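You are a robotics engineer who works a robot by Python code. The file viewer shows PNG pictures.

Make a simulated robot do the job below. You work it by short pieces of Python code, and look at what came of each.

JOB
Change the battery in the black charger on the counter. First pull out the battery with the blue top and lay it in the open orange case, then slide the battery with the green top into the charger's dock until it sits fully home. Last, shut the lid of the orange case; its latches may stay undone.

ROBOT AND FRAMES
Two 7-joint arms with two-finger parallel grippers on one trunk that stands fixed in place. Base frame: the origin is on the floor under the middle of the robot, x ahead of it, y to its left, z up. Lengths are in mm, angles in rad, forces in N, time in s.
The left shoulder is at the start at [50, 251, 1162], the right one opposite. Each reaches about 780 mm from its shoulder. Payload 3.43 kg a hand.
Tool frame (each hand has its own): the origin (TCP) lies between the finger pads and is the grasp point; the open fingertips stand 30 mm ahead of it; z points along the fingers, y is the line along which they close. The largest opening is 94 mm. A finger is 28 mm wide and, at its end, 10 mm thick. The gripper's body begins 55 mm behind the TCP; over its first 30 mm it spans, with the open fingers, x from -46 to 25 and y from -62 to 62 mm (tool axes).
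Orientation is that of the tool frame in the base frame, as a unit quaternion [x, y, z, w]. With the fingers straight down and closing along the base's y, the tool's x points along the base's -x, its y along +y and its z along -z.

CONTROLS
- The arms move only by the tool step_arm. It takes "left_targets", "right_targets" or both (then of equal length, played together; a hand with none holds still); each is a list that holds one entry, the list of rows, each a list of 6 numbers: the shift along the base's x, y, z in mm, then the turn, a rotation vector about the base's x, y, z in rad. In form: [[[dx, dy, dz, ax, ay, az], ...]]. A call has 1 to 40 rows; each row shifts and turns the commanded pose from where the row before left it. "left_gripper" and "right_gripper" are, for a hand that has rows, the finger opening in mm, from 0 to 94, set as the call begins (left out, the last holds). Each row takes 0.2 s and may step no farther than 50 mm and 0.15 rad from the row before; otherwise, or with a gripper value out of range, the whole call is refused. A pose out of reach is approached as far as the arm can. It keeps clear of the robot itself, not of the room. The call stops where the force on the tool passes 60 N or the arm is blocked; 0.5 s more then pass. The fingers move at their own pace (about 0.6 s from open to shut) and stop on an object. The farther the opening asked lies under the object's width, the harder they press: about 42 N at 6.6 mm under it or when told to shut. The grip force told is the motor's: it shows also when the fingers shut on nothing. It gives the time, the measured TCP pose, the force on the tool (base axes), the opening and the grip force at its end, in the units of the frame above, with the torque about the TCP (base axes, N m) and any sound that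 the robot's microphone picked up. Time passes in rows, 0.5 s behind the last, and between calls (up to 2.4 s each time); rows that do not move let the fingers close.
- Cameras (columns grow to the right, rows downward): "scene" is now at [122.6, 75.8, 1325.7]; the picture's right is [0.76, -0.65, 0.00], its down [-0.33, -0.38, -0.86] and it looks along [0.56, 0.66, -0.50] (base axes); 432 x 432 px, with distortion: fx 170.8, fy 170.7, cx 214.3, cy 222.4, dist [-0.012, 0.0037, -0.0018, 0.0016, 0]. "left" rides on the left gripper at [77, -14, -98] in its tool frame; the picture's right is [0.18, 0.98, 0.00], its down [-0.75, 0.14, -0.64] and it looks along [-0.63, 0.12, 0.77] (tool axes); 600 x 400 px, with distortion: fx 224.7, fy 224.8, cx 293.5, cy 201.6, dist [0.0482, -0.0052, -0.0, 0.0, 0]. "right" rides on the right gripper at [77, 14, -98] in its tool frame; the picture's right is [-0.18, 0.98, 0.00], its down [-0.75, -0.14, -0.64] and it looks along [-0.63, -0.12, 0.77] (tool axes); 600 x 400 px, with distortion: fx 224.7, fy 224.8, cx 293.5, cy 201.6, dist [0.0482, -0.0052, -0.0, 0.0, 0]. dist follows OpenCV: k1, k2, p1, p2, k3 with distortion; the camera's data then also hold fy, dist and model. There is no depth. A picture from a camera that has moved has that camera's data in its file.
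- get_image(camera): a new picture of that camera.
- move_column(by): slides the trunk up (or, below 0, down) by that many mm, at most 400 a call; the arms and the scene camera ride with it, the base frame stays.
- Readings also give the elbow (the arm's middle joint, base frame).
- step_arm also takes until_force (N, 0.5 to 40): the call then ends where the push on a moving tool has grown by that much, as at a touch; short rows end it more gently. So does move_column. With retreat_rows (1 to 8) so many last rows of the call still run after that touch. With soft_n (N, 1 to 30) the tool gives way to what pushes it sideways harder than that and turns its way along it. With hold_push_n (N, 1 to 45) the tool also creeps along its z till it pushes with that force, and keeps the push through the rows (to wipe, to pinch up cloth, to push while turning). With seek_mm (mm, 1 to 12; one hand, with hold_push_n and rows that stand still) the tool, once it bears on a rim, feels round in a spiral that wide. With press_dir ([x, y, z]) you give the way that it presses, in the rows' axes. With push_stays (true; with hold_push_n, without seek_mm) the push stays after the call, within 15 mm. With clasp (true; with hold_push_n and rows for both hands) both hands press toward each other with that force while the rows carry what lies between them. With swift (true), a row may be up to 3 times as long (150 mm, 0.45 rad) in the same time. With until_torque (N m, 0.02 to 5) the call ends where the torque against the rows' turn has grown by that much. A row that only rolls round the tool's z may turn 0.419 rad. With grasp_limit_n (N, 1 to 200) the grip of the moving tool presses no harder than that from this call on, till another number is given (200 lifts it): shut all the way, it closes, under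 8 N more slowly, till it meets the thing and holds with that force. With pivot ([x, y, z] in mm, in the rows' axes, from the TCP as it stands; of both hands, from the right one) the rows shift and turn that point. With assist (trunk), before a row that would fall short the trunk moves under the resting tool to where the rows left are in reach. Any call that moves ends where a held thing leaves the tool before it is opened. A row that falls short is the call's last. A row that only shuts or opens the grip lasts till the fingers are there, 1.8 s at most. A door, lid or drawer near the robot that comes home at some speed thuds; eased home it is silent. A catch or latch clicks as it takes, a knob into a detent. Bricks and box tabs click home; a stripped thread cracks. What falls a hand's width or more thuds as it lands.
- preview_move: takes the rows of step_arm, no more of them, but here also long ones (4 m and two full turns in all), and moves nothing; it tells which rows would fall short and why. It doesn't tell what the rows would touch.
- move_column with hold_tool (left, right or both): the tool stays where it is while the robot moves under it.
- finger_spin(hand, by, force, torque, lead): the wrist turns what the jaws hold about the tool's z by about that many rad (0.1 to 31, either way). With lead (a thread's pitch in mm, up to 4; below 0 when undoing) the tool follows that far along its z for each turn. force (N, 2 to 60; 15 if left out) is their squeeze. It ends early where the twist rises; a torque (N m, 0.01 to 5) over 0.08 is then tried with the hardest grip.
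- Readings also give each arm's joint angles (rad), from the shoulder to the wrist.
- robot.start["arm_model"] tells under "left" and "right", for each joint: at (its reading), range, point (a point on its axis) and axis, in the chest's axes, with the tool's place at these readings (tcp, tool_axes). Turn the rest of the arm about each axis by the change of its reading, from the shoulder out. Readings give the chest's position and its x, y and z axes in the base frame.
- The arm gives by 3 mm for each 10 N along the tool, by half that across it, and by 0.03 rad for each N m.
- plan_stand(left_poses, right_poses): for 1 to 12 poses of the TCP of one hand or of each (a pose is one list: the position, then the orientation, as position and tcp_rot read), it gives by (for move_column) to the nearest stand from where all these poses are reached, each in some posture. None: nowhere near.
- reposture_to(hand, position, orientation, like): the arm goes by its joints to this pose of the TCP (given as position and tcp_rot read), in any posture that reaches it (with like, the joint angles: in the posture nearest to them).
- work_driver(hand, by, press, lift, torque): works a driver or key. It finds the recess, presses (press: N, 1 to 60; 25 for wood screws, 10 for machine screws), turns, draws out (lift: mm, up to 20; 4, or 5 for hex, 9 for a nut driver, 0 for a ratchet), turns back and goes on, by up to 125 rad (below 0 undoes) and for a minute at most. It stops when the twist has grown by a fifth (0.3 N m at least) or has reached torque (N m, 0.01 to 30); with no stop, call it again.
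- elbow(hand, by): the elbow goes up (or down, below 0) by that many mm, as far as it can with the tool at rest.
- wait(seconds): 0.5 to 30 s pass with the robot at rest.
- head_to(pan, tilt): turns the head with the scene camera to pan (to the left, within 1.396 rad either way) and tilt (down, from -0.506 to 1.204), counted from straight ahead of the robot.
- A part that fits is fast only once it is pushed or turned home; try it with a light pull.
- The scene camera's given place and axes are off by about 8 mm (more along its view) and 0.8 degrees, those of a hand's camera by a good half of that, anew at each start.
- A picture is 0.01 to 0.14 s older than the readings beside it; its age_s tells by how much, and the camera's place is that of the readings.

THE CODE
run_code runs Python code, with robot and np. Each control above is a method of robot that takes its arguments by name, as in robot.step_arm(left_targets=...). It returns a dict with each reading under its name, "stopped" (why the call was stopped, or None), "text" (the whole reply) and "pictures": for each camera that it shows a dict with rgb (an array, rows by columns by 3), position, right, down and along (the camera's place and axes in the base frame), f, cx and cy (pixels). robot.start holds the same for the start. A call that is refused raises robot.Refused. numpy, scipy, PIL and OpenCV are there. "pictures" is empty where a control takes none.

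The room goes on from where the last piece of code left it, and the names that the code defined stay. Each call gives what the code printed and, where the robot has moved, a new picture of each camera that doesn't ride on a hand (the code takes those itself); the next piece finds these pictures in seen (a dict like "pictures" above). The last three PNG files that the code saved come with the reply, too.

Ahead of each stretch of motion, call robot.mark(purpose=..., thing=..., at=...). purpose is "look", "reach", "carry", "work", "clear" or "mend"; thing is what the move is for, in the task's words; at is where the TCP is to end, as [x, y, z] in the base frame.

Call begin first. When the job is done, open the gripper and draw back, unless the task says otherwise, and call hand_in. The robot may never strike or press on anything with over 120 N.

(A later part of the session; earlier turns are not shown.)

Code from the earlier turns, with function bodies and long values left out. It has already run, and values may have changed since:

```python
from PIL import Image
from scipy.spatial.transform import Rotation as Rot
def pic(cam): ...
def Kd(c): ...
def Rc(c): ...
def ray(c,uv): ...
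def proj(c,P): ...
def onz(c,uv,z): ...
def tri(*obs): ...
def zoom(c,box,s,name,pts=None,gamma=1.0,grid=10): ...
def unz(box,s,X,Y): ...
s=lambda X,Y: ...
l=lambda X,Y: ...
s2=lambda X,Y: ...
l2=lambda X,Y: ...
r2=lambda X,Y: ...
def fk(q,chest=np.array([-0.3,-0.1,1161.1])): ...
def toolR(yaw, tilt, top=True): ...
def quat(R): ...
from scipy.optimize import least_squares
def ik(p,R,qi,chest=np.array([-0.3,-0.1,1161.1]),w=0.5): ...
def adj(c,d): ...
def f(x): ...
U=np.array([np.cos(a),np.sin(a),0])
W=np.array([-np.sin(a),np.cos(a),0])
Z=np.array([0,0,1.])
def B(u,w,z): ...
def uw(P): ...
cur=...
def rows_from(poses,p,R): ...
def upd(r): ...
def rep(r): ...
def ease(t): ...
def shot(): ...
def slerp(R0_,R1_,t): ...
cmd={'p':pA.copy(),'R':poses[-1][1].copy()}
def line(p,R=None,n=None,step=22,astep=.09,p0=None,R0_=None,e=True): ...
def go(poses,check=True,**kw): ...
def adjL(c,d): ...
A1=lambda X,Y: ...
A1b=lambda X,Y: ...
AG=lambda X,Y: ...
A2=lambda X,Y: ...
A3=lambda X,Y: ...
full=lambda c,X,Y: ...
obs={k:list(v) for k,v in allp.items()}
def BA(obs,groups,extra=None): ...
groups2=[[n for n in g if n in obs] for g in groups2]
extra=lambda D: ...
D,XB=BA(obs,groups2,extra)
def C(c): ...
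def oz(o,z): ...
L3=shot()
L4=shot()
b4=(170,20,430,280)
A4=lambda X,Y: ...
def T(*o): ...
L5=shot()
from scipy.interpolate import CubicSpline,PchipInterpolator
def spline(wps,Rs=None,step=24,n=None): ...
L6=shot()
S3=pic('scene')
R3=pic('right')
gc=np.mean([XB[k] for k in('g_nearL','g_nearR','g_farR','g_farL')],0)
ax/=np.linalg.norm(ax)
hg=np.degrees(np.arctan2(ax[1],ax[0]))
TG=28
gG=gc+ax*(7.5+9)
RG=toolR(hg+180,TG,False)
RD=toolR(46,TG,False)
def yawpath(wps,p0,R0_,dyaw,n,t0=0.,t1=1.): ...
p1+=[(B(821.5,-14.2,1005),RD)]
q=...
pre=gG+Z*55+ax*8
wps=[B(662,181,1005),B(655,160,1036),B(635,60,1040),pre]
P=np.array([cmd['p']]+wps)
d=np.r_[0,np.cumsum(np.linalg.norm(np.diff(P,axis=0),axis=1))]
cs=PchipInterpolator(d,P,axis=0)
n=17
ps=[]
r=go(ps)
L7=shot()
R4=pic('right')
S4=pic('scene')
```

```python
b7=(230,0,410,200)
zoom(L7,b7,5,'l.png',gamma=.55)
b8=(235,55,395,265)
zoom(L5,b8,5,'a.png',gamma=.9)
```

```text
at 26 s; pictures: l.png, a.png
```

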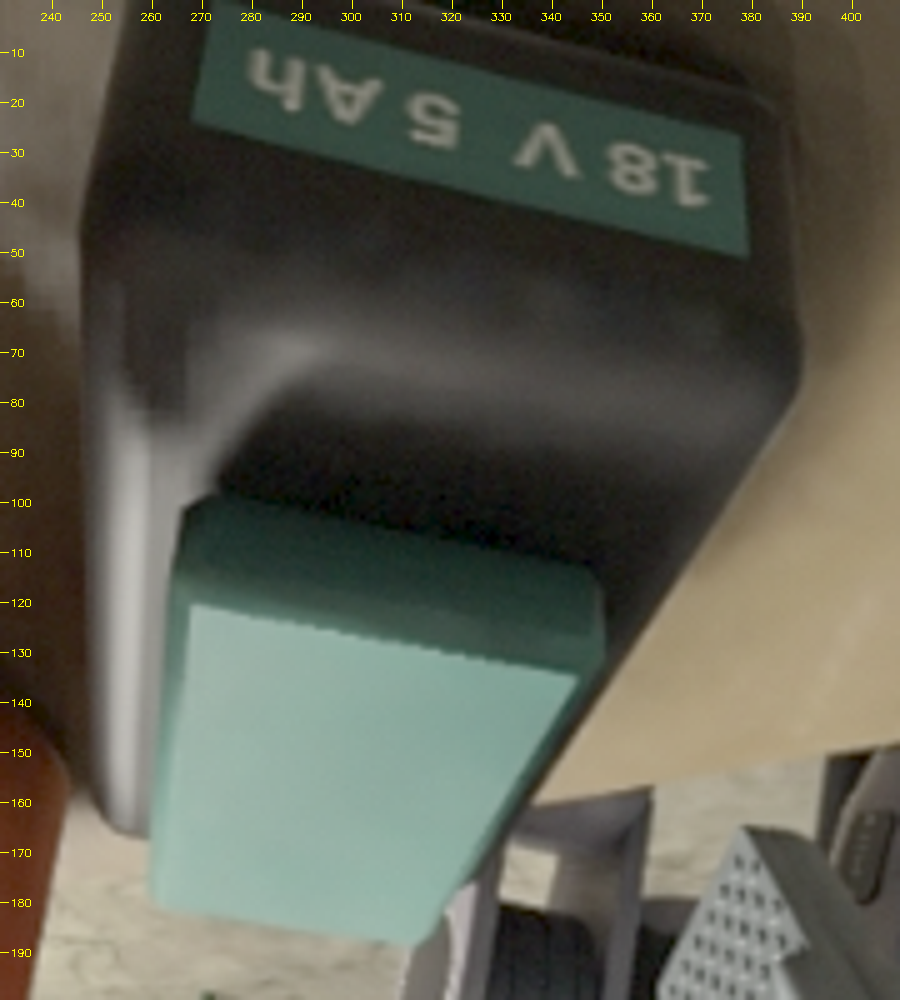

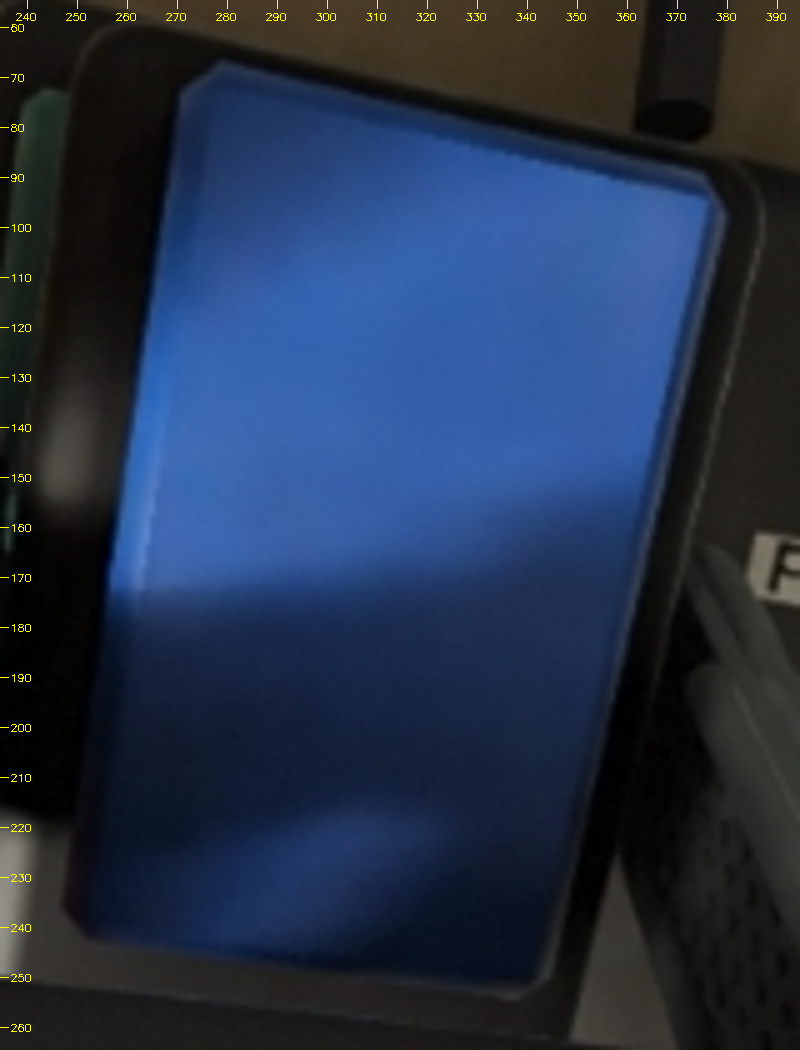

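```python
A7=lambda X,Y:(L7,unz(b7,5,X,Y)); A8=lambda X,Y:(L4,unz(b8,5,X,Y))
obs['gfL']=[A7(189,604),AG(520,358)]; obs['gfR']=[A7(578,676),AG(733,548)]
obs['gnL']=[A7(160,905),AG(178,683)]; obs['gnR']=[A7(415,945),AG(400,858)]
obs['fullTR']+=[full(L3,912,336),(L5,unz(b4,4,1036,594))]
obs['fullBR']=[A1(845,137),full(L3,904,367),(L5,unz(b4,4,1021,647))]
obs['fullTL']=[A1(711,45),full(L3,812,318),(L5,unz(b4,4,867,566))]
obs['btFR']+=[A8(533,978)]
obs['btFL']+=[A8(88,908)]
g3=[g for g in groups2 if 'fullTR' not in g]+[['chTL','chBL','fullTR','fullBR','fullTL'],['gfL','gfR','gnL','gnR']]
for ex in (None,extra):
    import io,contextlib
    buf=io.StringIO()
    with contextlib.redirect_stdout(buf): D,XB=BA(obs,g3,ex)
    print('\n'.join(l_ for l_ in buf.getvalue().split('\n') if l_[:2] in('gf','gn','bt','fu','ch','[[',' [','do','pl')))
    g4=np.array([XB[k] for k in('gnL','gnR','gfR','gfL')]);gc=g4.mean(0)
    a1=g4[2]+g4[3]-g4[0]-g4[1];a2=g4[0]+g4[3]-g4[1]-g4[2]
    print('green c',uw(gc),np.degrees(np.arctan2(a1[1],a1[0])),np.degrees(np.arctan2(a2[1],a2[0]))-90,np.linalg.norm(a1)/2,np.linalg.norm(a2)/2)
    zb=XB['btFL'][2]
    print('blue flat',[oz(A8(*xy),zb).round(1) for xy in[(215,85),(708,196),(533,978),(88,908)]])
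```

```text
dockFR [764.859 -62.605 968.582] [0.3, 0.5, 0.5, 0.2]
dockFL [766.047  34.759 967.965] [0.1, 0.5, 0.1]
chgBR [ 918.907 -177.412  951.463] [0.7, 0.1, 0.2]
plateFR [ 720.425 -198.943  898.281] [0.4, 0.7, 0.2]
plateFL [723.069  70.098 898.578] [0.4, 0.4, 0.2]
chTL [798.495 -93.797 964.015] [0.2, 0.2]
chBL [787.139 -93.559 964.139] [0.0, 0.0]
fullTR [ 857.707 -135.122  964.119] [0.2, 0.5, 0.2, 0.6]
btFL [ 803.813    6.591 1024.167] [0.3, 0.4, 0.4]
btFR [ 803.025  -37.901 1024.742] [0.3, 1.5, 0.6]
gfL [646.705 -10.498 960.336] [0.1, 0.2]
gfR [621.508 -46.738 960.676] [0.2, 0.6]
gnL [586.209  33.488 959.887] [0.2, 0.2]
gnR [560.607  -3.49  960.292] [0.4, 0.8]
fullBR [ 845.711 -135.48   964.166] [0.7, 0.2, 0.7]
fullTL [857.753 -95.049 964.185] [0.5, 0.5, 0.8]
[[-1.589  1.187  0.594 -0.626  0.06  -0.778]
 [ 1.645 -2.337  3.838  0.239 -0.212 -0.004]
 [-0.934 -3.224  1.188 -0.146  0.001  0.066]]
green c [603.757  -6.809 960.298] 10.299636078352279 11.246697948945283 74.74527830697484 44.558501206444674
blue flat [array([ 877.2,    5.3, 1024.2]), array([ 876.7,  -38.8, 1024.2]), array([ 802.6,  -38.3, 1024.2]), array([ 803.8,    6.4, 1024.2])]
dockFR [762.869 -62.072 969.75 ] [0.3, 0.4, 0.4, 0.2]
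dockFL [763.843  34.581 969.163] [0.1, 0.4, 0.1]
chgBR [ 917.233 -176.44   951.935] [0.7, 0.1, 0.2]
plateFR [ 719.22  -197.621  899.506] [0.4, 0.8, 0.2]
plateFL [721.332  69.652 899.861] [0.4, 0.4, 0.3]
chTL [796.908 -93.752 962.733] [0.3, 0.3]
chBL [785.559 -93.532 962.836] [0.1, 0.1]
fullTR [ 856.075 -134.886  962.95 ] [0.4, 0.6, 0.4, 0.6]
btFL [ 801.848    6.536 1022.787] [0.6, 0.3, 0.5]
btFR [ 801.115  -37.827 1023.371] [0.3, 1.6, 0.6]
gfL [646.199 -10.252 962.914] [0.1, 0.1]
gfR [621.444 -45.803 963.137] [0.2, 0.9]
gnL [586.596  32.908 962.242] [0.3, 0.2]
gnR [561.694  -3.511 962.665] [0.5, 1.1]
fullBR [ 844.061 -135.175  963.014] [0.9, 0.2, 0.7]
fullTL [856.034 -94.801 963.065] [0.4, 0.4, 0.8]
[[ 0.094  1.979 -0.167 -0.618  0.092 -0.721]
 [-1.31  -2.419  4.068  0.263 -0.054 -0.12 ]
 [-0.169 -2.069  0.34  -0.197  0.007  0.117]]
green c [603.983  -6.664 962.74 ] 10.39877126180042 11.395428693031832 73.39739018118742 43.72086104208316
blue flat [array([ 875. ,    5.4, 1022.8]), array([ 874.5,  -38.7, 1022.8]), array([ 800.6,  -38.2, 1022.8]), array([ 801.8,    6.3, 1022.8])]
at 26 s; pictures: none, as the robot has not moved
```

```python
hg=10.7;ax=np.array([np.cos(np.radians(hg)),np.sin(np.radians(hg)),0])
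gG=B(603.9,-6.7,949.5)+ax*17.5;RG=toolR(hg+180,TG,False)
cmd['p']=cur['p'].copy();cmd['R']=cur['R'].copy()
robot.mark(purpose='reach',thing='battery with the green top',at=gG.tolist())
r=go(line(gG,RG,n=6));print(uw(gG))
L8=shot();Image.fromarray(L8['rgb']).resize((1200,800),Image.BICUBIC).save('a.png')
if r and not r['stopped'] and np.linalg.norm(r['left_force'])<3:
    r=go([(cmd['p'],cmd['R'])],check=False,left_gripper=0)
L9=shot();Image.fromarray(L9['rgb']).resize((1200,800),Image.BICUBIC).save('l.png')
```

```text
t 28.1 stopped None | uwz [618.851 -18.086 951.3  ] xyz [442.9 432.6 951.3] tilt 27.9 yaw 10.9 roll 0.1
  F(uwz) [0.642 0.342 0.9  ] T(uwz) [-0.021  0.022 -0.03 ] gap 93.9 grip 0.1 q [-1.127  2.459  0.421  1.084 -0.691  1.559  0.15 ] elbow [268.9, 434.0, 1244.4] chest [   0.1   -1.1 1159.5]
  > left joints allow a turn about the tool's z of: [3.142, -2.793]
[618.182 -16.813 949.5  ]
t 29.1 stopped None | uwz [618.203 -18.712 953.   ] xyz [442.9 431.7 953. ] tilt 28.0 yaw 10.9 roll 0.2
  F(uwz) [-0.489  0.362 -0.4  ] T(uwz) [ 0.007 -0.007  0.01 ] gap 78.7 grip 41.9 q [-1.126  2.459  0.421  1.087 -0.691  1.557  0.152] elbow [272.9, 434.0, 1248.2] chest [   0.1   -1.  1159.5]
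  > left joints allow a turn about the tool's z of: [3.142, -2.793]
at 29 s; pictures: scene, a.png, l.png
```

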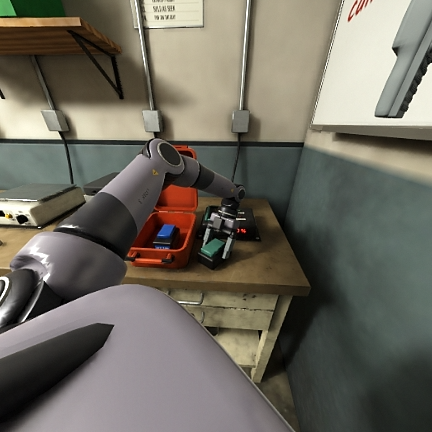

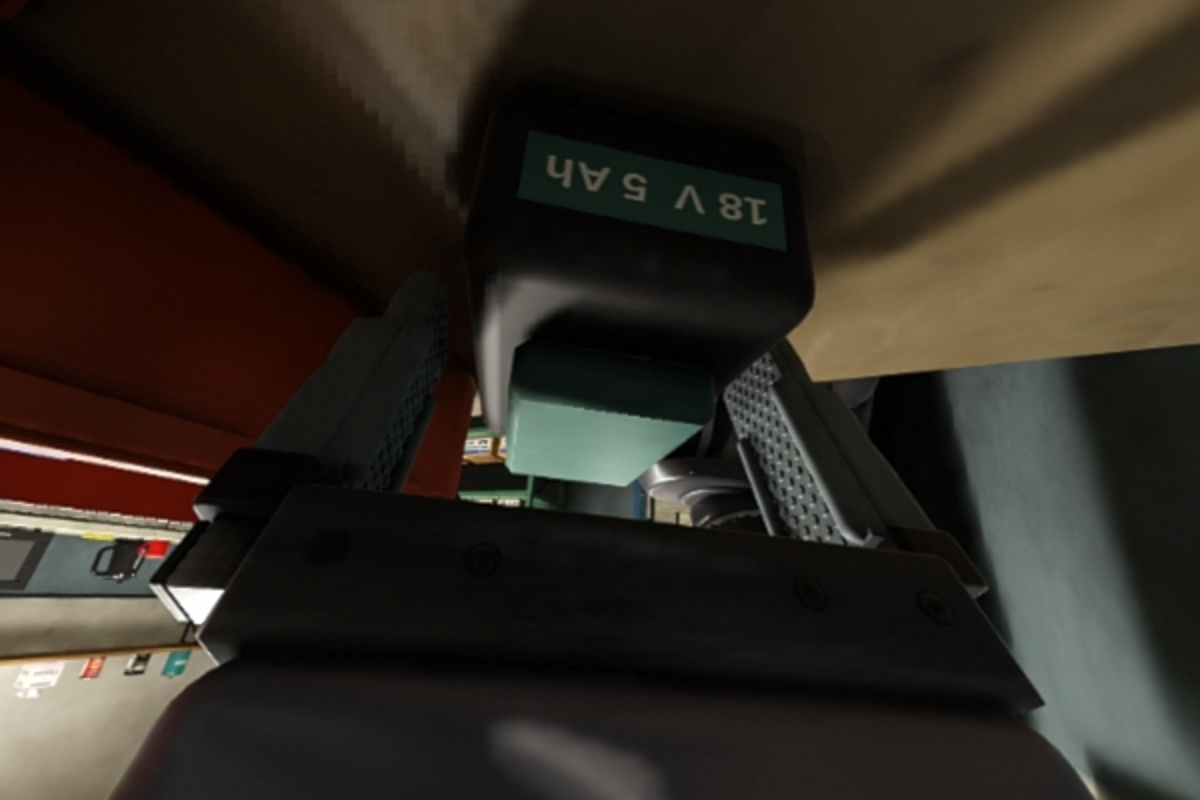

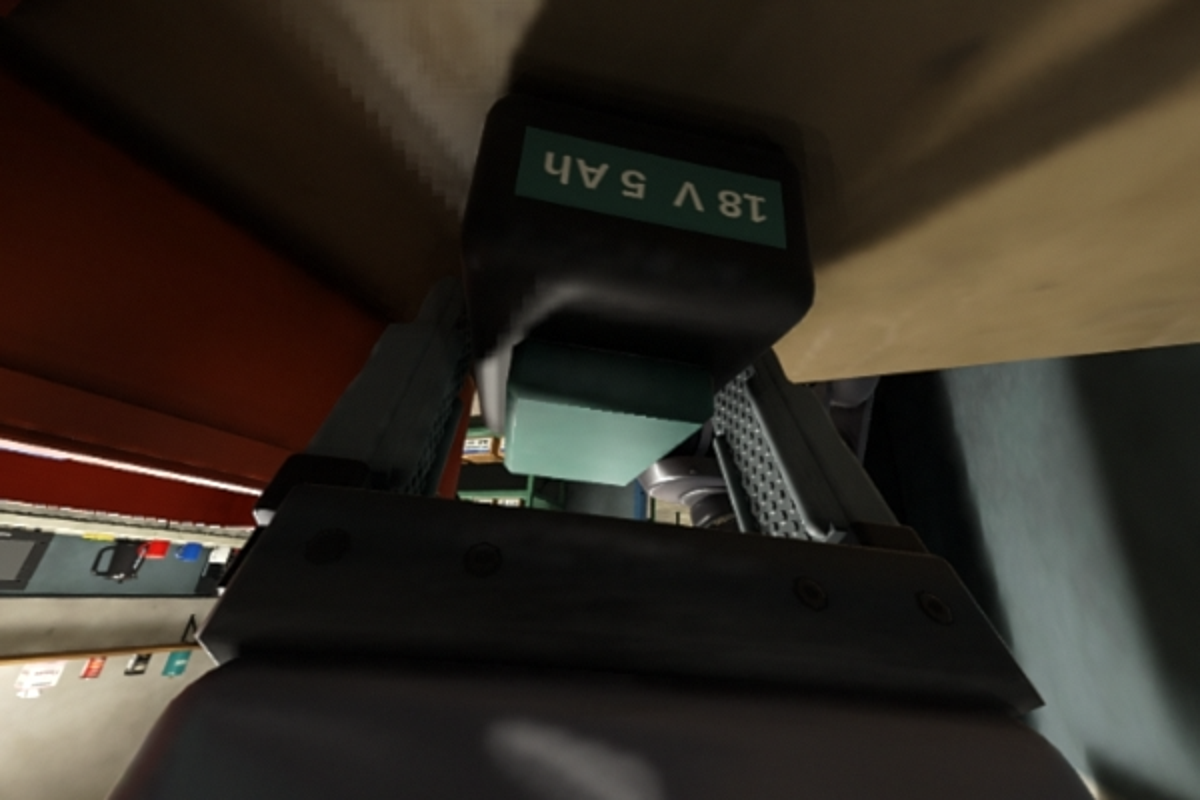

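```python
graspG=dict(p=cur['p'].copy(),R=cur['R'].copy())
off=cur['p']-cmd['p'];print('off',off)
cmd['p']=cur['p'].copy()
above=B(821.5,-14.0,1046)
ps=yawpath([cmd['p']+Z*45,B(660,-18,1048),B(750,-16,1060),above],cmd['p'],cmd['R'],45.9-(hg+180),26,t0=.08,t1=.95)
for p_,R_ in ps[::2]: print(uw(p_).round(0),end=' ')
rows=rows_from(ps,cmd['p'],cmd['R']);print(np.linalg.norm(np.array(rows)[:,3:],axis=1).max())
robot.mark(purpose='carry',thing='battery with the green top',at=above.tolist())
r=go(ps)
L10=shot();Image.fromarray(L10['rgb']).resize((1200,800),Image.BICUBIC).save('l.png')
R5=pic('right');zoom(R5,(480,110,600,230),8,'r.png',gamma=.55)
S5=pic('scene');zoom(S5,(180,165,280,265),9,'a.png',gamma=.6)
```

```text
off [ 1.381 -1.304  3.5  ]
[618. -19. 959.] [618. -19. 975.] [618. -19. 993.] [ 622.  -19. 1013.] [ 639.  -18. 1035.] [ 660.  -18. 1048.] [ 684.  -18. 1054.] [ 711.  -17. 1058.] [ 737.  -16. 1060.] [ 761.  -16. 1060.] [ 783.  -15. 1057.] [ 801.  -15. 1052.] [ 816.  -14. 1048.] 0.1395946878756521
t 35.4 stopped None | uwz [ 820.555  -13.616 1045.8  ] xyz [ 579.8  580.8 1045.8] tilt 28.0 yaw 226.3 roll 0.1
  F(uwz) [-0.499 -0.203 -7.1  ] T(uwz) [-0.021  0.036 -0.01 ] gap 78.7 grip 41.9 q [-1.037  2.297  0.648  0.942 -1.346  1.04  -2.327] elbow [236.3, 463.9, 1252.6] chest [   1.1    0.6 1160.6]
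  > left joints allow a turn about the tool's z of: [0.698, -5.411]
at 35 s; pictures: scene, l.png, r.png, a.png
```

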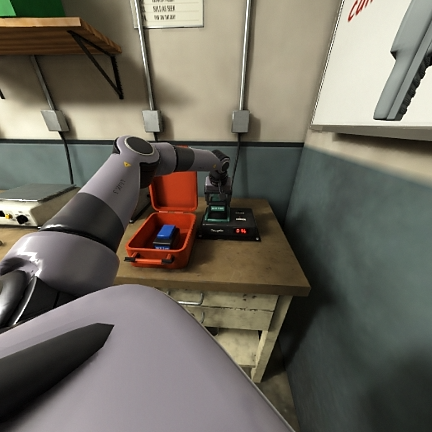

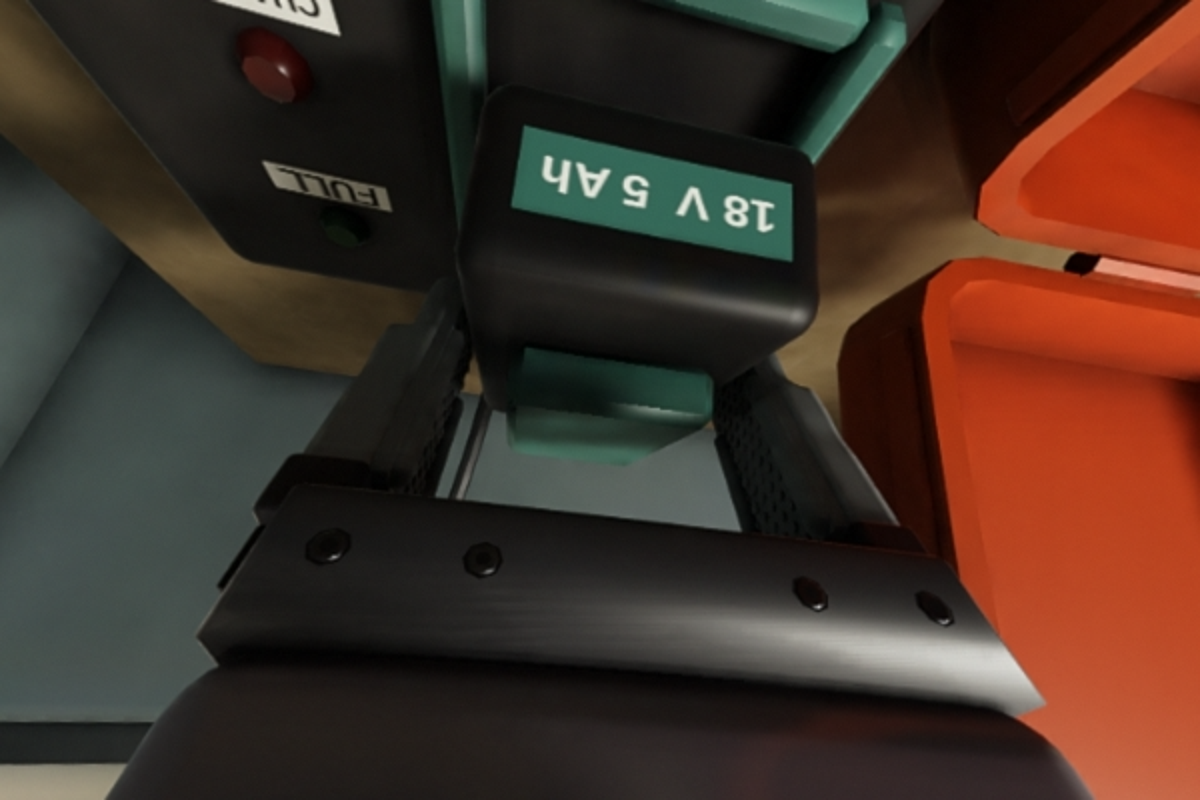

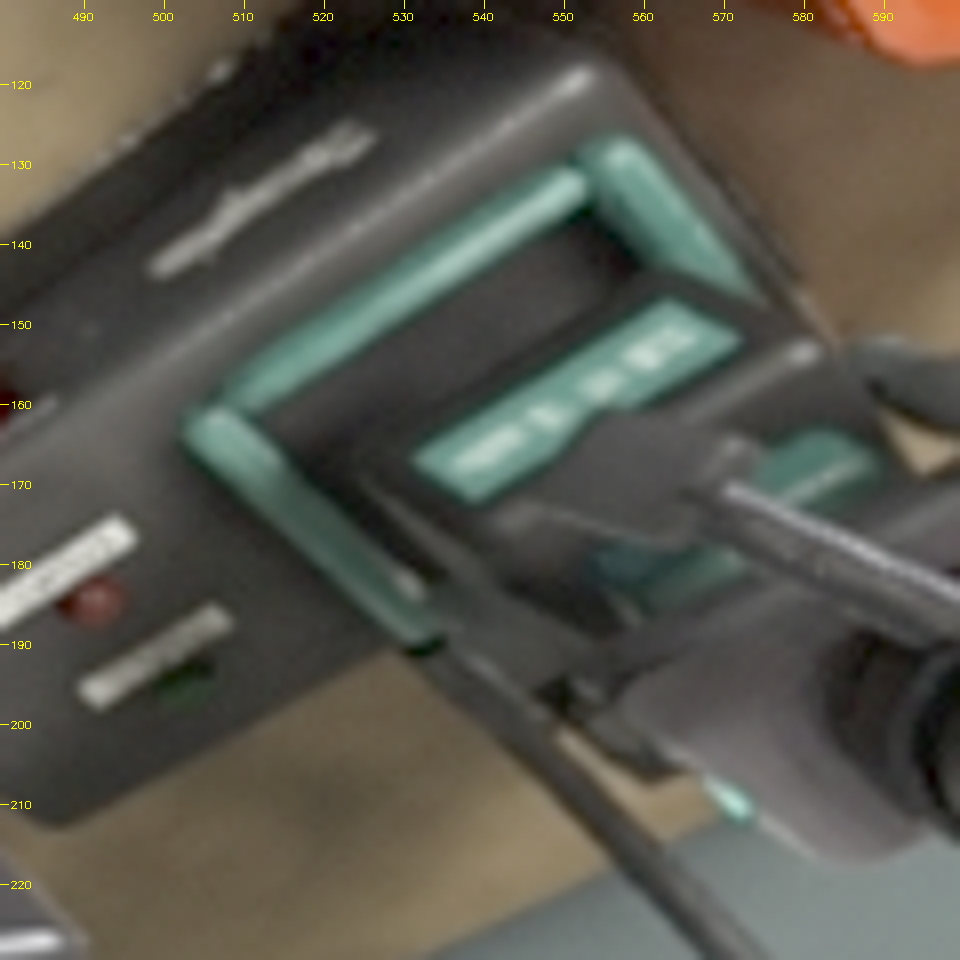

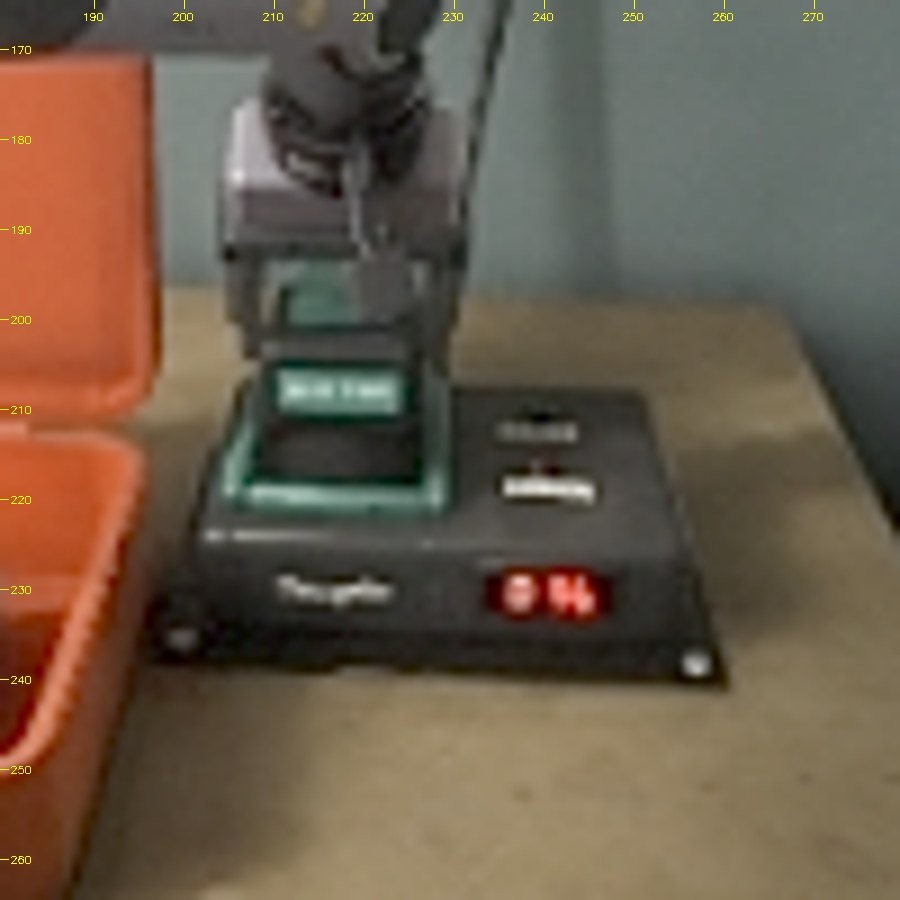

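```python
b9=(220,35,420,255)
zoom(L9,b9,5,'a.png',gamma=.55);zoom(L10,b9,5,'l.png',gamma=.7)
b10=(90,0,470,130)
zoom(L10,b10,3,'r.png',gamma=.7,grid=20)
```

```text
at 35 s; pictures: a.png, l.png, r.png
```

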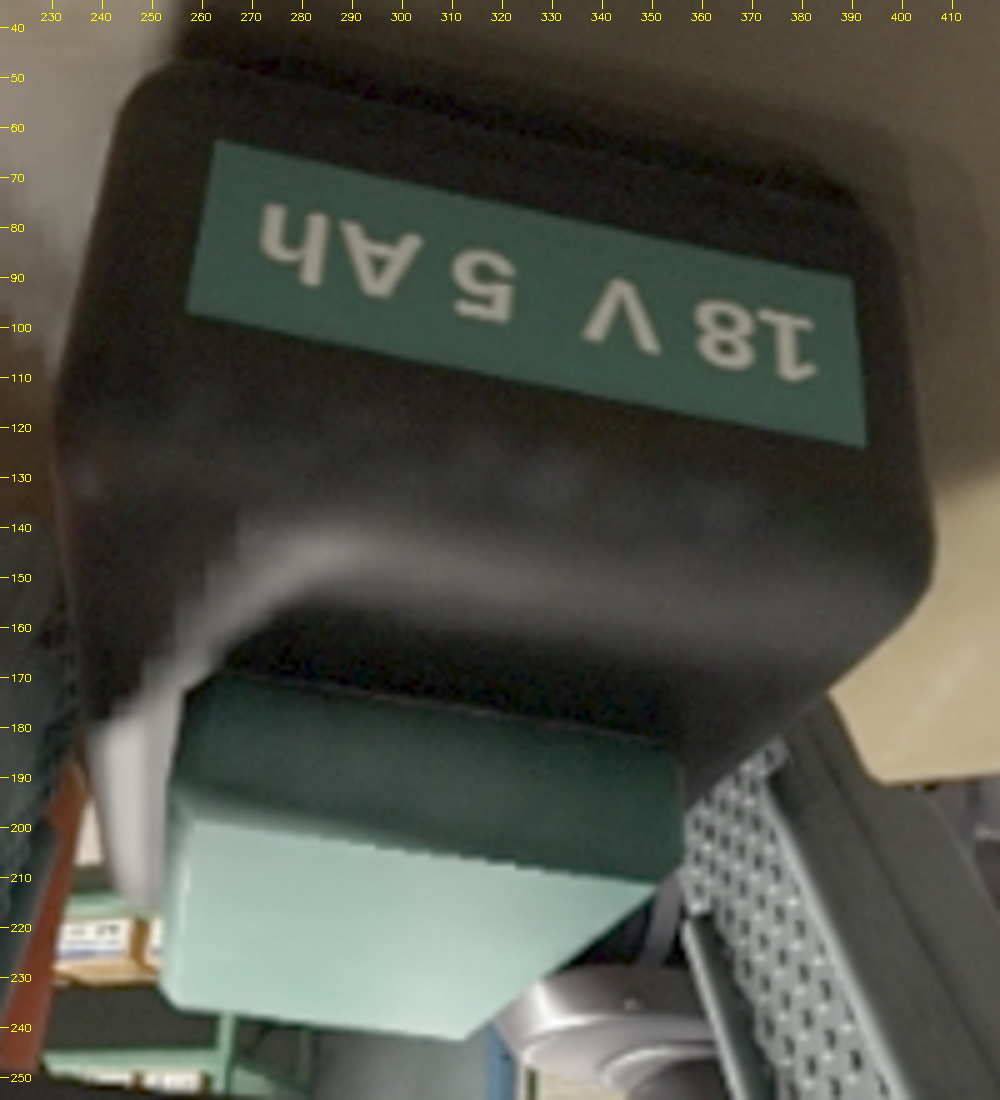

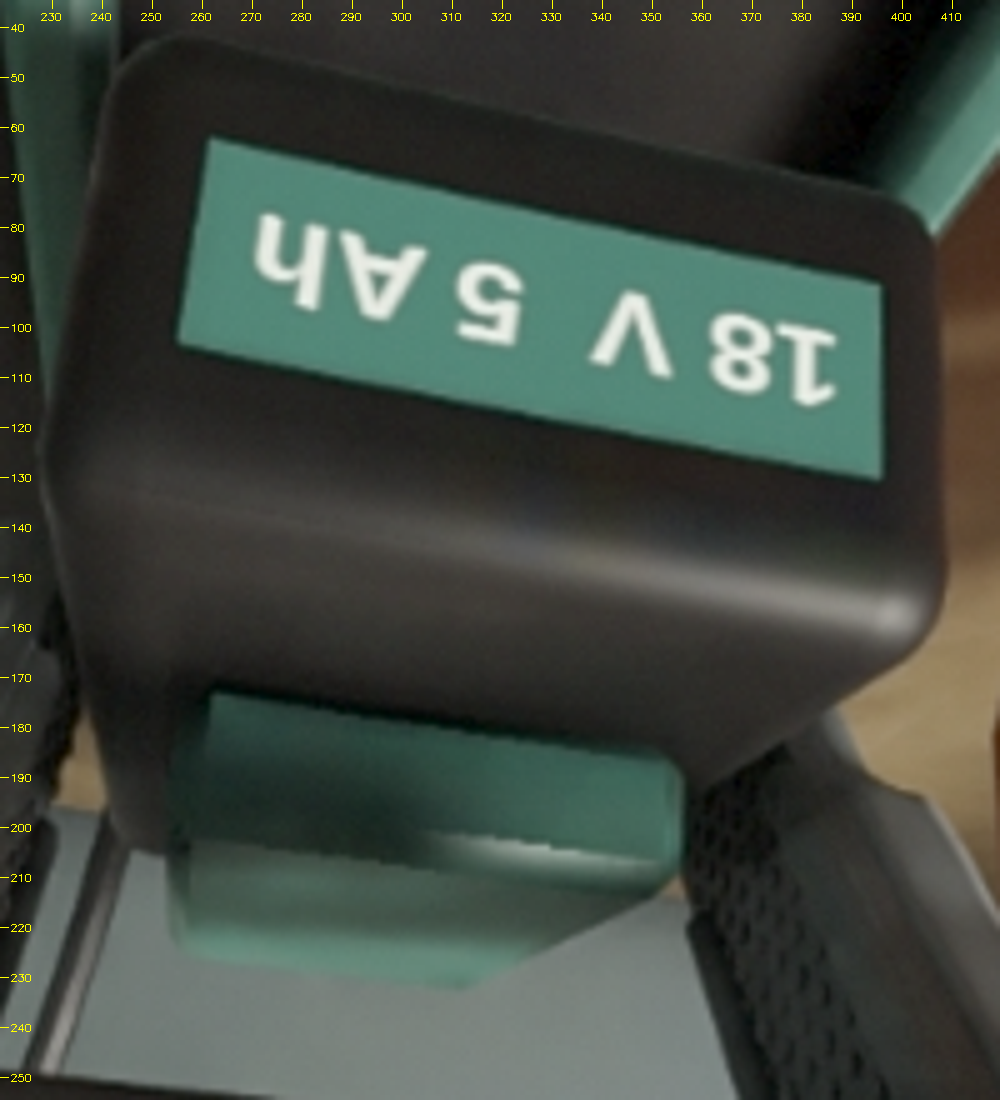

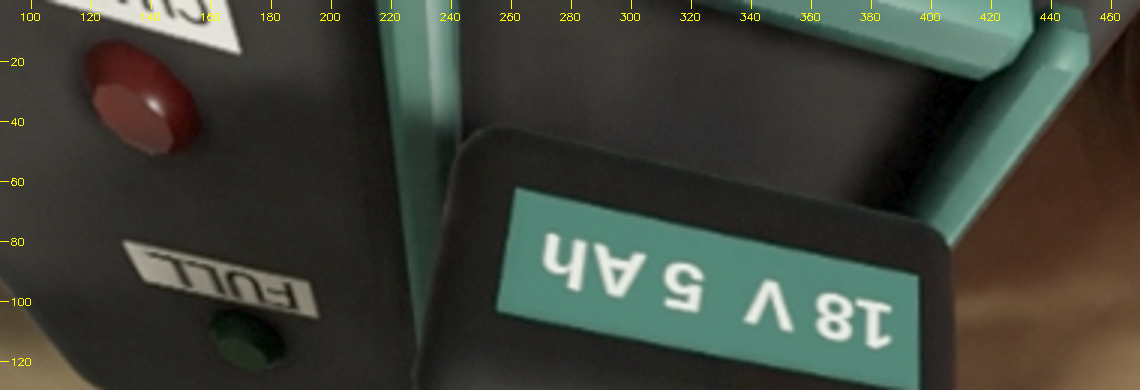

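```python
A9=lambda X,Y:(L9,unz(b9,5,X,Y)); A10=lambda X,Y:(L10,unz(b9,5,X,Y)); A11=lambda X,Y:(L10,unz(b10,3,X,Y))
obs['chTL']+=[A11(241,53)];obs['fullTL']+=[A11(319,318)];obs['fullBR']+=[A11(122,241)];obs['fullTR']+=[A11(146,282)]
obs['fullBL']=[A1(697,103),full(L3,806,348),(L5,unz(b4,4,856,618)),A11(311,281)]
obs['gfL']+=[A9(193,820)];obs['gfR']+=[A9(656,884)];obs['gnL']+=[A9(178,1006)];obs['gnR']+=[A9(463,1039)]
obs['lab1']=[A9(216,140)];obs.pop('lab1')
obs['lab2']=[A9(852,277),A7(742,135)];obs['lab3']=[A9(867,447),A7(750,257)];obs['lab4']=[A9(187,311),A7(191,120)]
g4_=[g if 'fullTR' not in g else g+['fullBL'] for g in g3]+[['lab3','lab4']]
buf=io.StringIO()
with contextlib.redirect_stdout(buf): D,XB=BA(obs,g4_,None)
print('\n'.join(l_ for l_ in buf.getvalue().split('\n') if l_[:2] in('gf','gn','bt','fu','ch','[[',' [','do','pl','la')))
# battery frame: origin flat top centre, x toward rear (away from label), z up
g4=np.array([XB[k] for k in('gnL','gnR','gfR','gfL')]);gc=g4.mean(0)
a1=g4[0]+g4[1]-g4[2]-g4[3];a1[2]=0;a1/=np.linalg.norm(a1);Rb=np.array([a1,np.cross(Z,a1),Z]).T
M={k:Rb.T@(XB[k]-gc) for k in('gnL','gnR','gfR','gfL','lab2','lab3','lab4')}
M['lab1']=M['lab2']+M['lab4']-M['lab3']
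for k in M:print(k,M[k])
def pnp(c,o,x0):
    cc=C(c);P=np.array([M[k] for k in o]);uv=np.array([v[1] for v in o.values()])
    f=lambda x:(proj(cc,Rot.from_rotvec(x[3:]).apply(P)+x[:3])-uv).ravel()
    s=least_squares(f,x0);return s.x[:3],Rot.from_rotvec(s.x[3:]).as_matrix(),np.abs(s.fun).max()
o9=dict(lab1=A9(216,140),lab2=A9(852,277),lab3=A9(867,447),lab4=A9(187,311),gfL=A9(193,820),gfR=A9(656,884),gnL=A9(178,1006),gnR=A9(463,1039))
o10=dict(lab1=A10(209,136),lab2=A10(881,286),lab3=A10(883,480),lab4=A10(176,343),gfL=A10(190,840),gfR=A10(657,897),gnL=A10(185,955),gnR=A10(466,990))
for c,o,x0 in((L9,o9,np.r_[gc,0,0,np.radians(190.7)]),(L10,o10,np.r_[B(838,-14,1055),0,0,.8])):
    p_,R_,e=pnp(c,o,x0);print(uw(p_),Rot.from_matrix(R_).as_euler('ZYX',degrees=True),e,'in tool',c['tR'].T@(p_-c['tp']))
print('blue flat',[oz(A8(*xy),XB['btFL'][2]).round(1) for xy in[(215,85),(708,196),(533,978),(88,908)]])
```

```text
dockFR [762.927 -62.001 972.439] [0.3, 0.3, 0.4, 0.2]
dockFL [764.108  34.523 971.821] [0.1, 0.5, 0.1]
chgBR [ 916.257 -176.311  955.55 ] [0.7, 0.2, 0.3]
plateFR [ 718.893 -197.451  902.377] [0.4, 0.9, 0.2]
plateFL [721.62   69.571 902.698] [0.5, 0.4, 0.3]
latchL [505.215 251.356 975.625] [0.4, 0.1]
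latchR [503.821 109.17  975.559] [2.2, 0.5]
chTL [796.427 -94.158 964.459] [0.5, 0.6, 0.2]
chBL [785.377 -93.366 965.301] [0.2, 0.2]
fullTR [ 855.747 -134.959  965.273] [0.7, 0.5, 0.6, 0.6, 0.4]
btFL [ 802.027    6.853 1025.369] [0.2, 0.4, 0.3]
btFR [ 801.194  -37.425 1025.926] [0.7, 1.4, 0.6]
gfL [644.881  -9.723 960.697] [1.5, 0.5, 0.6]
gfR [618.991 -46.387 960.597] [1.6, 1.0, 0.8]
gnL [584.799  33.865 961.224] [0.8, 0.1, 0.6]
gnR [558.406  -2.699 961.051] [0.9, 1.2, 0.2]
fullBR [ 843.778 -134.816  965.645] [1.3, 0.2, 0.7, 0.1]
fullTL [855.87  -94.747 965.41 ] [0.2, 0.4, 0.9, 0.1]
fullBL [844.559 -95.039 965.272] [0.2, 0.7, 1.1, 1.4]
lab2 [636.448 -68.065 908.891] [0.9, 1.6]
lab3 [637.304 -68.19  929.071] [0.8, 1.7]
lab4 [670.843 -21.309 928.943] [0.7, 1.1]
[[-0.65   2.008  0.985 -0.504  0.022 -0.78 ]
 [ 0.14  -2.851  2.223  0.136 -0.155 -0.018]
 [-0.436 -1.886  1.098 -0.092 -0.04   0.073]]
gnL [ 37.252 -22.547   0.332]
gnR [37.209 22.547  0.159]
gfR [-37.485  22.44   -0.295]
gfL [-36.975 -22.44   -0.195]
lab2 [-64.334  29.775 -52.001]
lab3 [-65.101  29.375 -31.821]
lab4 [-64.802 -28.268 -31.949]
lab1 [-64.036 -27.867 -52.129]
[601.735  -6.519 960.895] [-169.864    0.066   -0.22 ] 1.2540826343495155 in tool [-21.792  -0.488   2.659]
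[ 844.784  -12.96  1051.548] [45.559  7.357 -0.467] 1.736265682525044 in tool [-24.093   0.546   6.303]
blue flat [array([ 875. ,    5.6, 1025.4]), array([ 874.5,  -38.4, 1025.4]), array([ 800.7,  -37.7, 1025.4]), array([ 802.1,    6.7, 1025.4])]
at 35 s; pictures: none, as the robot has not moved
```

```python
pb,Rb_,e=pnp(L10,o10,np.r_[B(838,-14,1055),0,0,.8])
Rdes=Rot.from_euler('Z',45.8,degrees=True).as_matrix();dR=Rdes@Rb_.T
# keep the fingers level: only pitch and yaw are corrected
rv=Rot.from_matrix(dR).as_rotvec();rv=W*(rv@W)+Z*(rv@Z);dR=Rot.from_rotvec(rv).as_matrix()
seat=B(838.0,-13.9,1025.4)+dR@(cur['p']-pb);Rseat=dR@cur['R']
print('seat',uw(seat),np.degrees(rv),'tip z',min((seat+Rseat@np.array([x,0,30]))[2] for x in(-14,14)),'cam',uw(seat+Rseat@np.array([77,-14,-98])))
cmd['p']=cur['p'].copy();cmd['R']=cur['R'].copy()
robot.mark(purpose='work',thing='battery with the green top',at=seat.tolist())
r=go(line(seat+Z*18,Rseat,n=5))
L11=shot();zoom(L11,(200,0,480,260),4,'l.png',gamma=.7,grid=20)
R5=pic('right');zoom(R5,(480,110,600,230),8,'r.png',gamma=.55)
```

```text
seat [ 814.709  -14.643 1016.596] [ 5.294 -5.112  0.211] tip z 984.0283106310866 cam [ 695.329  -29.751 1051.937]
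t 36.8 stopped None | uwz [ 816.773  -15.601 1032.6  ] xyz [ 578.6  576.7 1032.6] tilt 35.2 yaw 226.1 roll 0.1
  F(uwz) [-0.489  0.362 -5.8  ] T(uwz) [0.002 0.113 0.02 ] gap 78.7 grip 41.8 q [-0.967  2.26   0.55   1.136 -1.536  0.901 -2.105] elbow [220.2, 474.6, 1259.4] chest [   1.2    0.7 1160.6]
  > left joints allow a turn about the tool's z of: [0.873, -5.061]
at 37 s; pictures: scene, l.png, r.png
```

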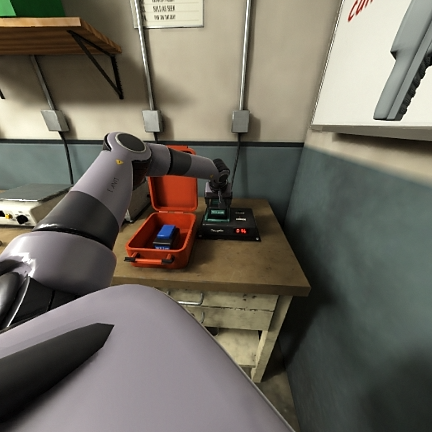

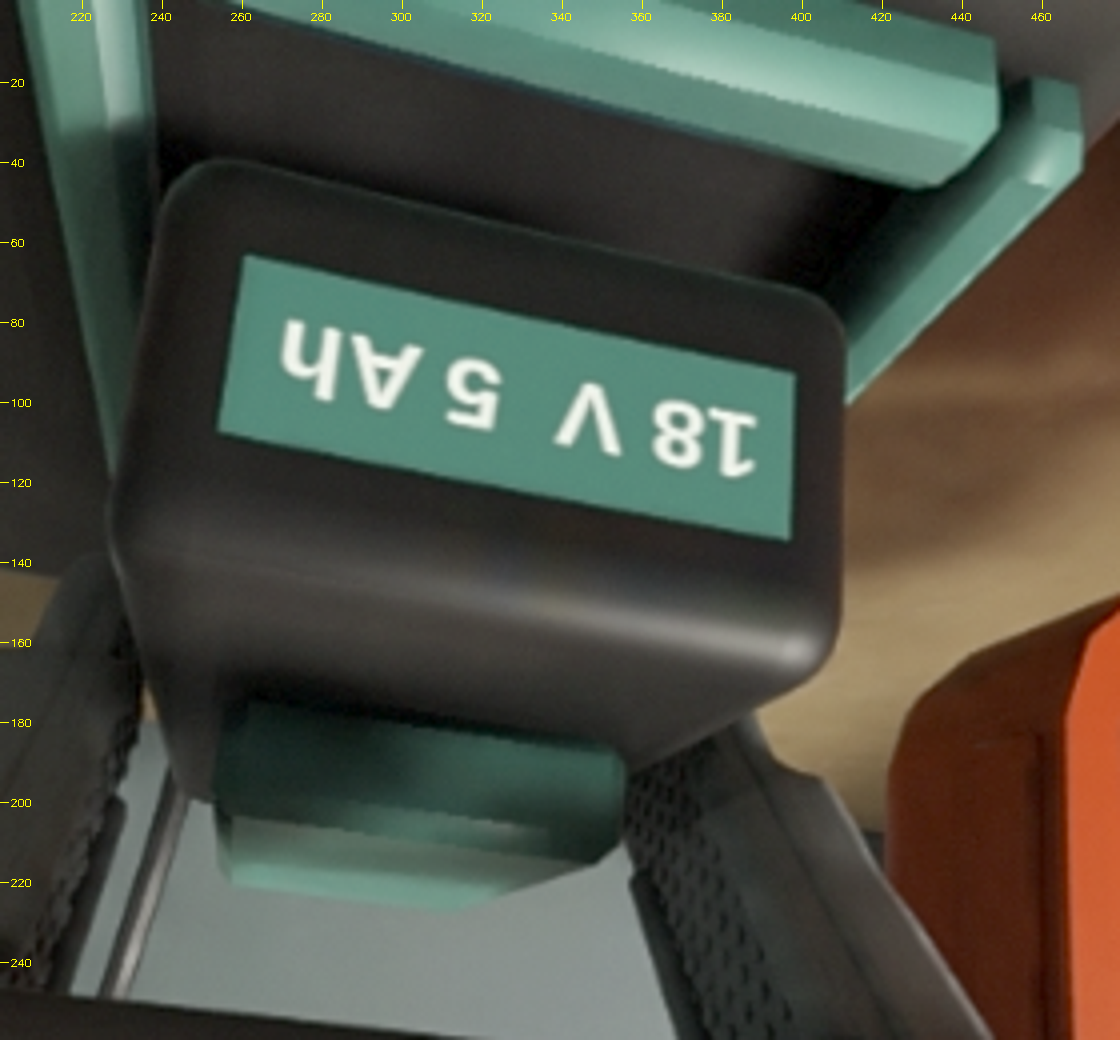

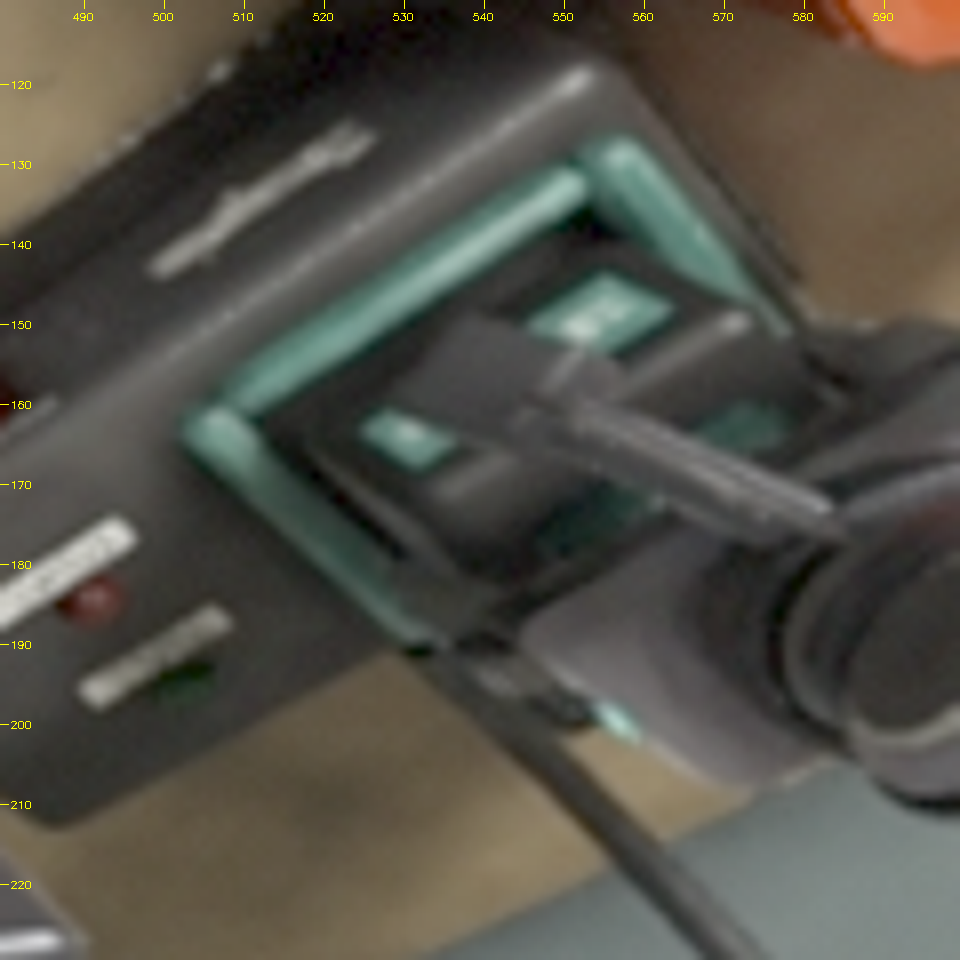

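```python
b11=(200,0,480,260);A12=lambda X,Y:(L11,unz(b11,4,X,Y))
o11=dict(lab1=A12(245,254),lab2=A12(796,375),lab3=A12(790,541),lab4=A12(217,430),gfL=A12(232,814),gfR=A12(603,860),gnL=A12(236,884),gnR=A12(462,911))
pb,Rb_,e=pnp(L11,o11,np.r_[B(838,-14,1045),0,0,.8])
print(uw(pb),Rot.from_matrix(Rb_).as_euler('ZYX',degrees=True),e,'in tool',L11['tR'].T@(pb-L11['tp']))
for x in(-64.2,49.2):
    for y in(-37,37): print('bottom',uw(pb+Rb_@np.array([x,y,-61])))
# pivot in tool frame between L9 and L11
p9,R9,_=pnp(L9,o9,np.r_[gc,0,0,np.radians(190.7)])
Ra=L9['tR'].T@R9;ta=L9['tR'].T@(p9-L9['tp']);Rc_=L11['tR'].T@Rb_;tc=L11['tR'].T@(pb-L11['tp'])
dRt=Rc_@Ra.T;dt=tc-dRt@ta;piv=np.linalg.lstsq((np.eye(3)-dRt)[np.ix_([0,2],[0,2])],dt[[0,2]],rcond=None)[0]
pv=np.array([piv[0],0,piv[1]]);print('pivot tool',pv,'in battery',Rc_.T@(pv-tc),'now at',uw(L11['tp']+L11['tR']@pv))
for z in (976,972):
    print(z,[oz(A12(*xy),z).round(1) for xy in[(260,5),(920,186),(1030,184),(850,390),(95,10),(135,10)]])
```

```text
[ 840.955  -14.071 1040.146] [46.045  3.737  0.253] 2.1717947021773796 in tool [-24.11    1.495   7.781]
bottom [772.934 -50.855 983.297]
bottom [772.897  23.144 983.623]
bottom [886.093 -50.766 975.906]
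bottom [886.056  23.233 976.232]
pivot tool [ 3.998  0.    17.422] in battery [-15.799  -1.592 -25.162] now at [ 823.551  -15.566 1016.06 ]
976 [array([763.3, -43.3, 976. ]), array([765.5,  24.2, 976. ]), array([763.3,  34.2, 976. ]), array([792.1,  35.6, 976. ]), array([767.3, -58.6, 976. ]), array([766.4, -54.8, 976. ])]
972 [array([766.2, -43.8, 972. ]), array([768.5,  26.7, 972. ]), array([766.1,  37.1, 972. ]), array([796.2,  38.6, 972. ]), array([770.3, -59.7, 972. ]), array([769.4, -55.8, 972. ])]
at 37 s; pictures: none, as the robot has not moved
```

```python
cmd['p']=cur['p'].copy();cmd['R']=cur['R'].copy()
ps=line(cmd['p']-U*1.2-Z*10,n=3,e=False);ps+=line(ps[-1][0]-Z*18,n=9,p0=ps[-1][0],e=False)
robot.mark(purpose='work',thing='battery with the green top',at=(cmd['p']-U*1.2-Z*16).tolist())
r=go(ps,until_force=24)
L12=shot();zoom(L12,(200,0,480,260),4,'l.png',gamma=.7,grid=20)
R6=pic('right');zoom(R6,(440,90,600,230),6,'r.png',gamma=.55)
S6=pic('scene');zoom(S6,(180,165,280,265),9,'a.png',gamma=.6)
```

```text
t 39.5 stopped stopped in row 11 (left hand): the force on the tool changed by as much as was asked; the commanded pose now lies on the row's line, as far along as the tool got | uwz [ 813.897  -14.207 1024.9  ] xyz [ 575.6  575.6 1024.9] tilt 36.0 yaw 225.8 roll 0.2
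  F(uwz) [ 0.134 -0.427  0.7  ] T(uwz) [-0.029 -0.042  0.03 ] gap 78.7 grip 41.7 q [-0.969  2.258  0.525  1.162 -1.562  0.871 -2.066] elbow [222.3, 476.8, 1259.1] chest [   0.9    0.  1160. ]
  > left joints allow a turn about the tool's z of: [0.873, -5.061]
  > stopped in row 11 (left hand): the force on the tool changed by as much as was asked; the commanded pose now lies on the row's line, as far along as the tool got
at 40 s; pictures: scene, l.png, r.png, a.png
```

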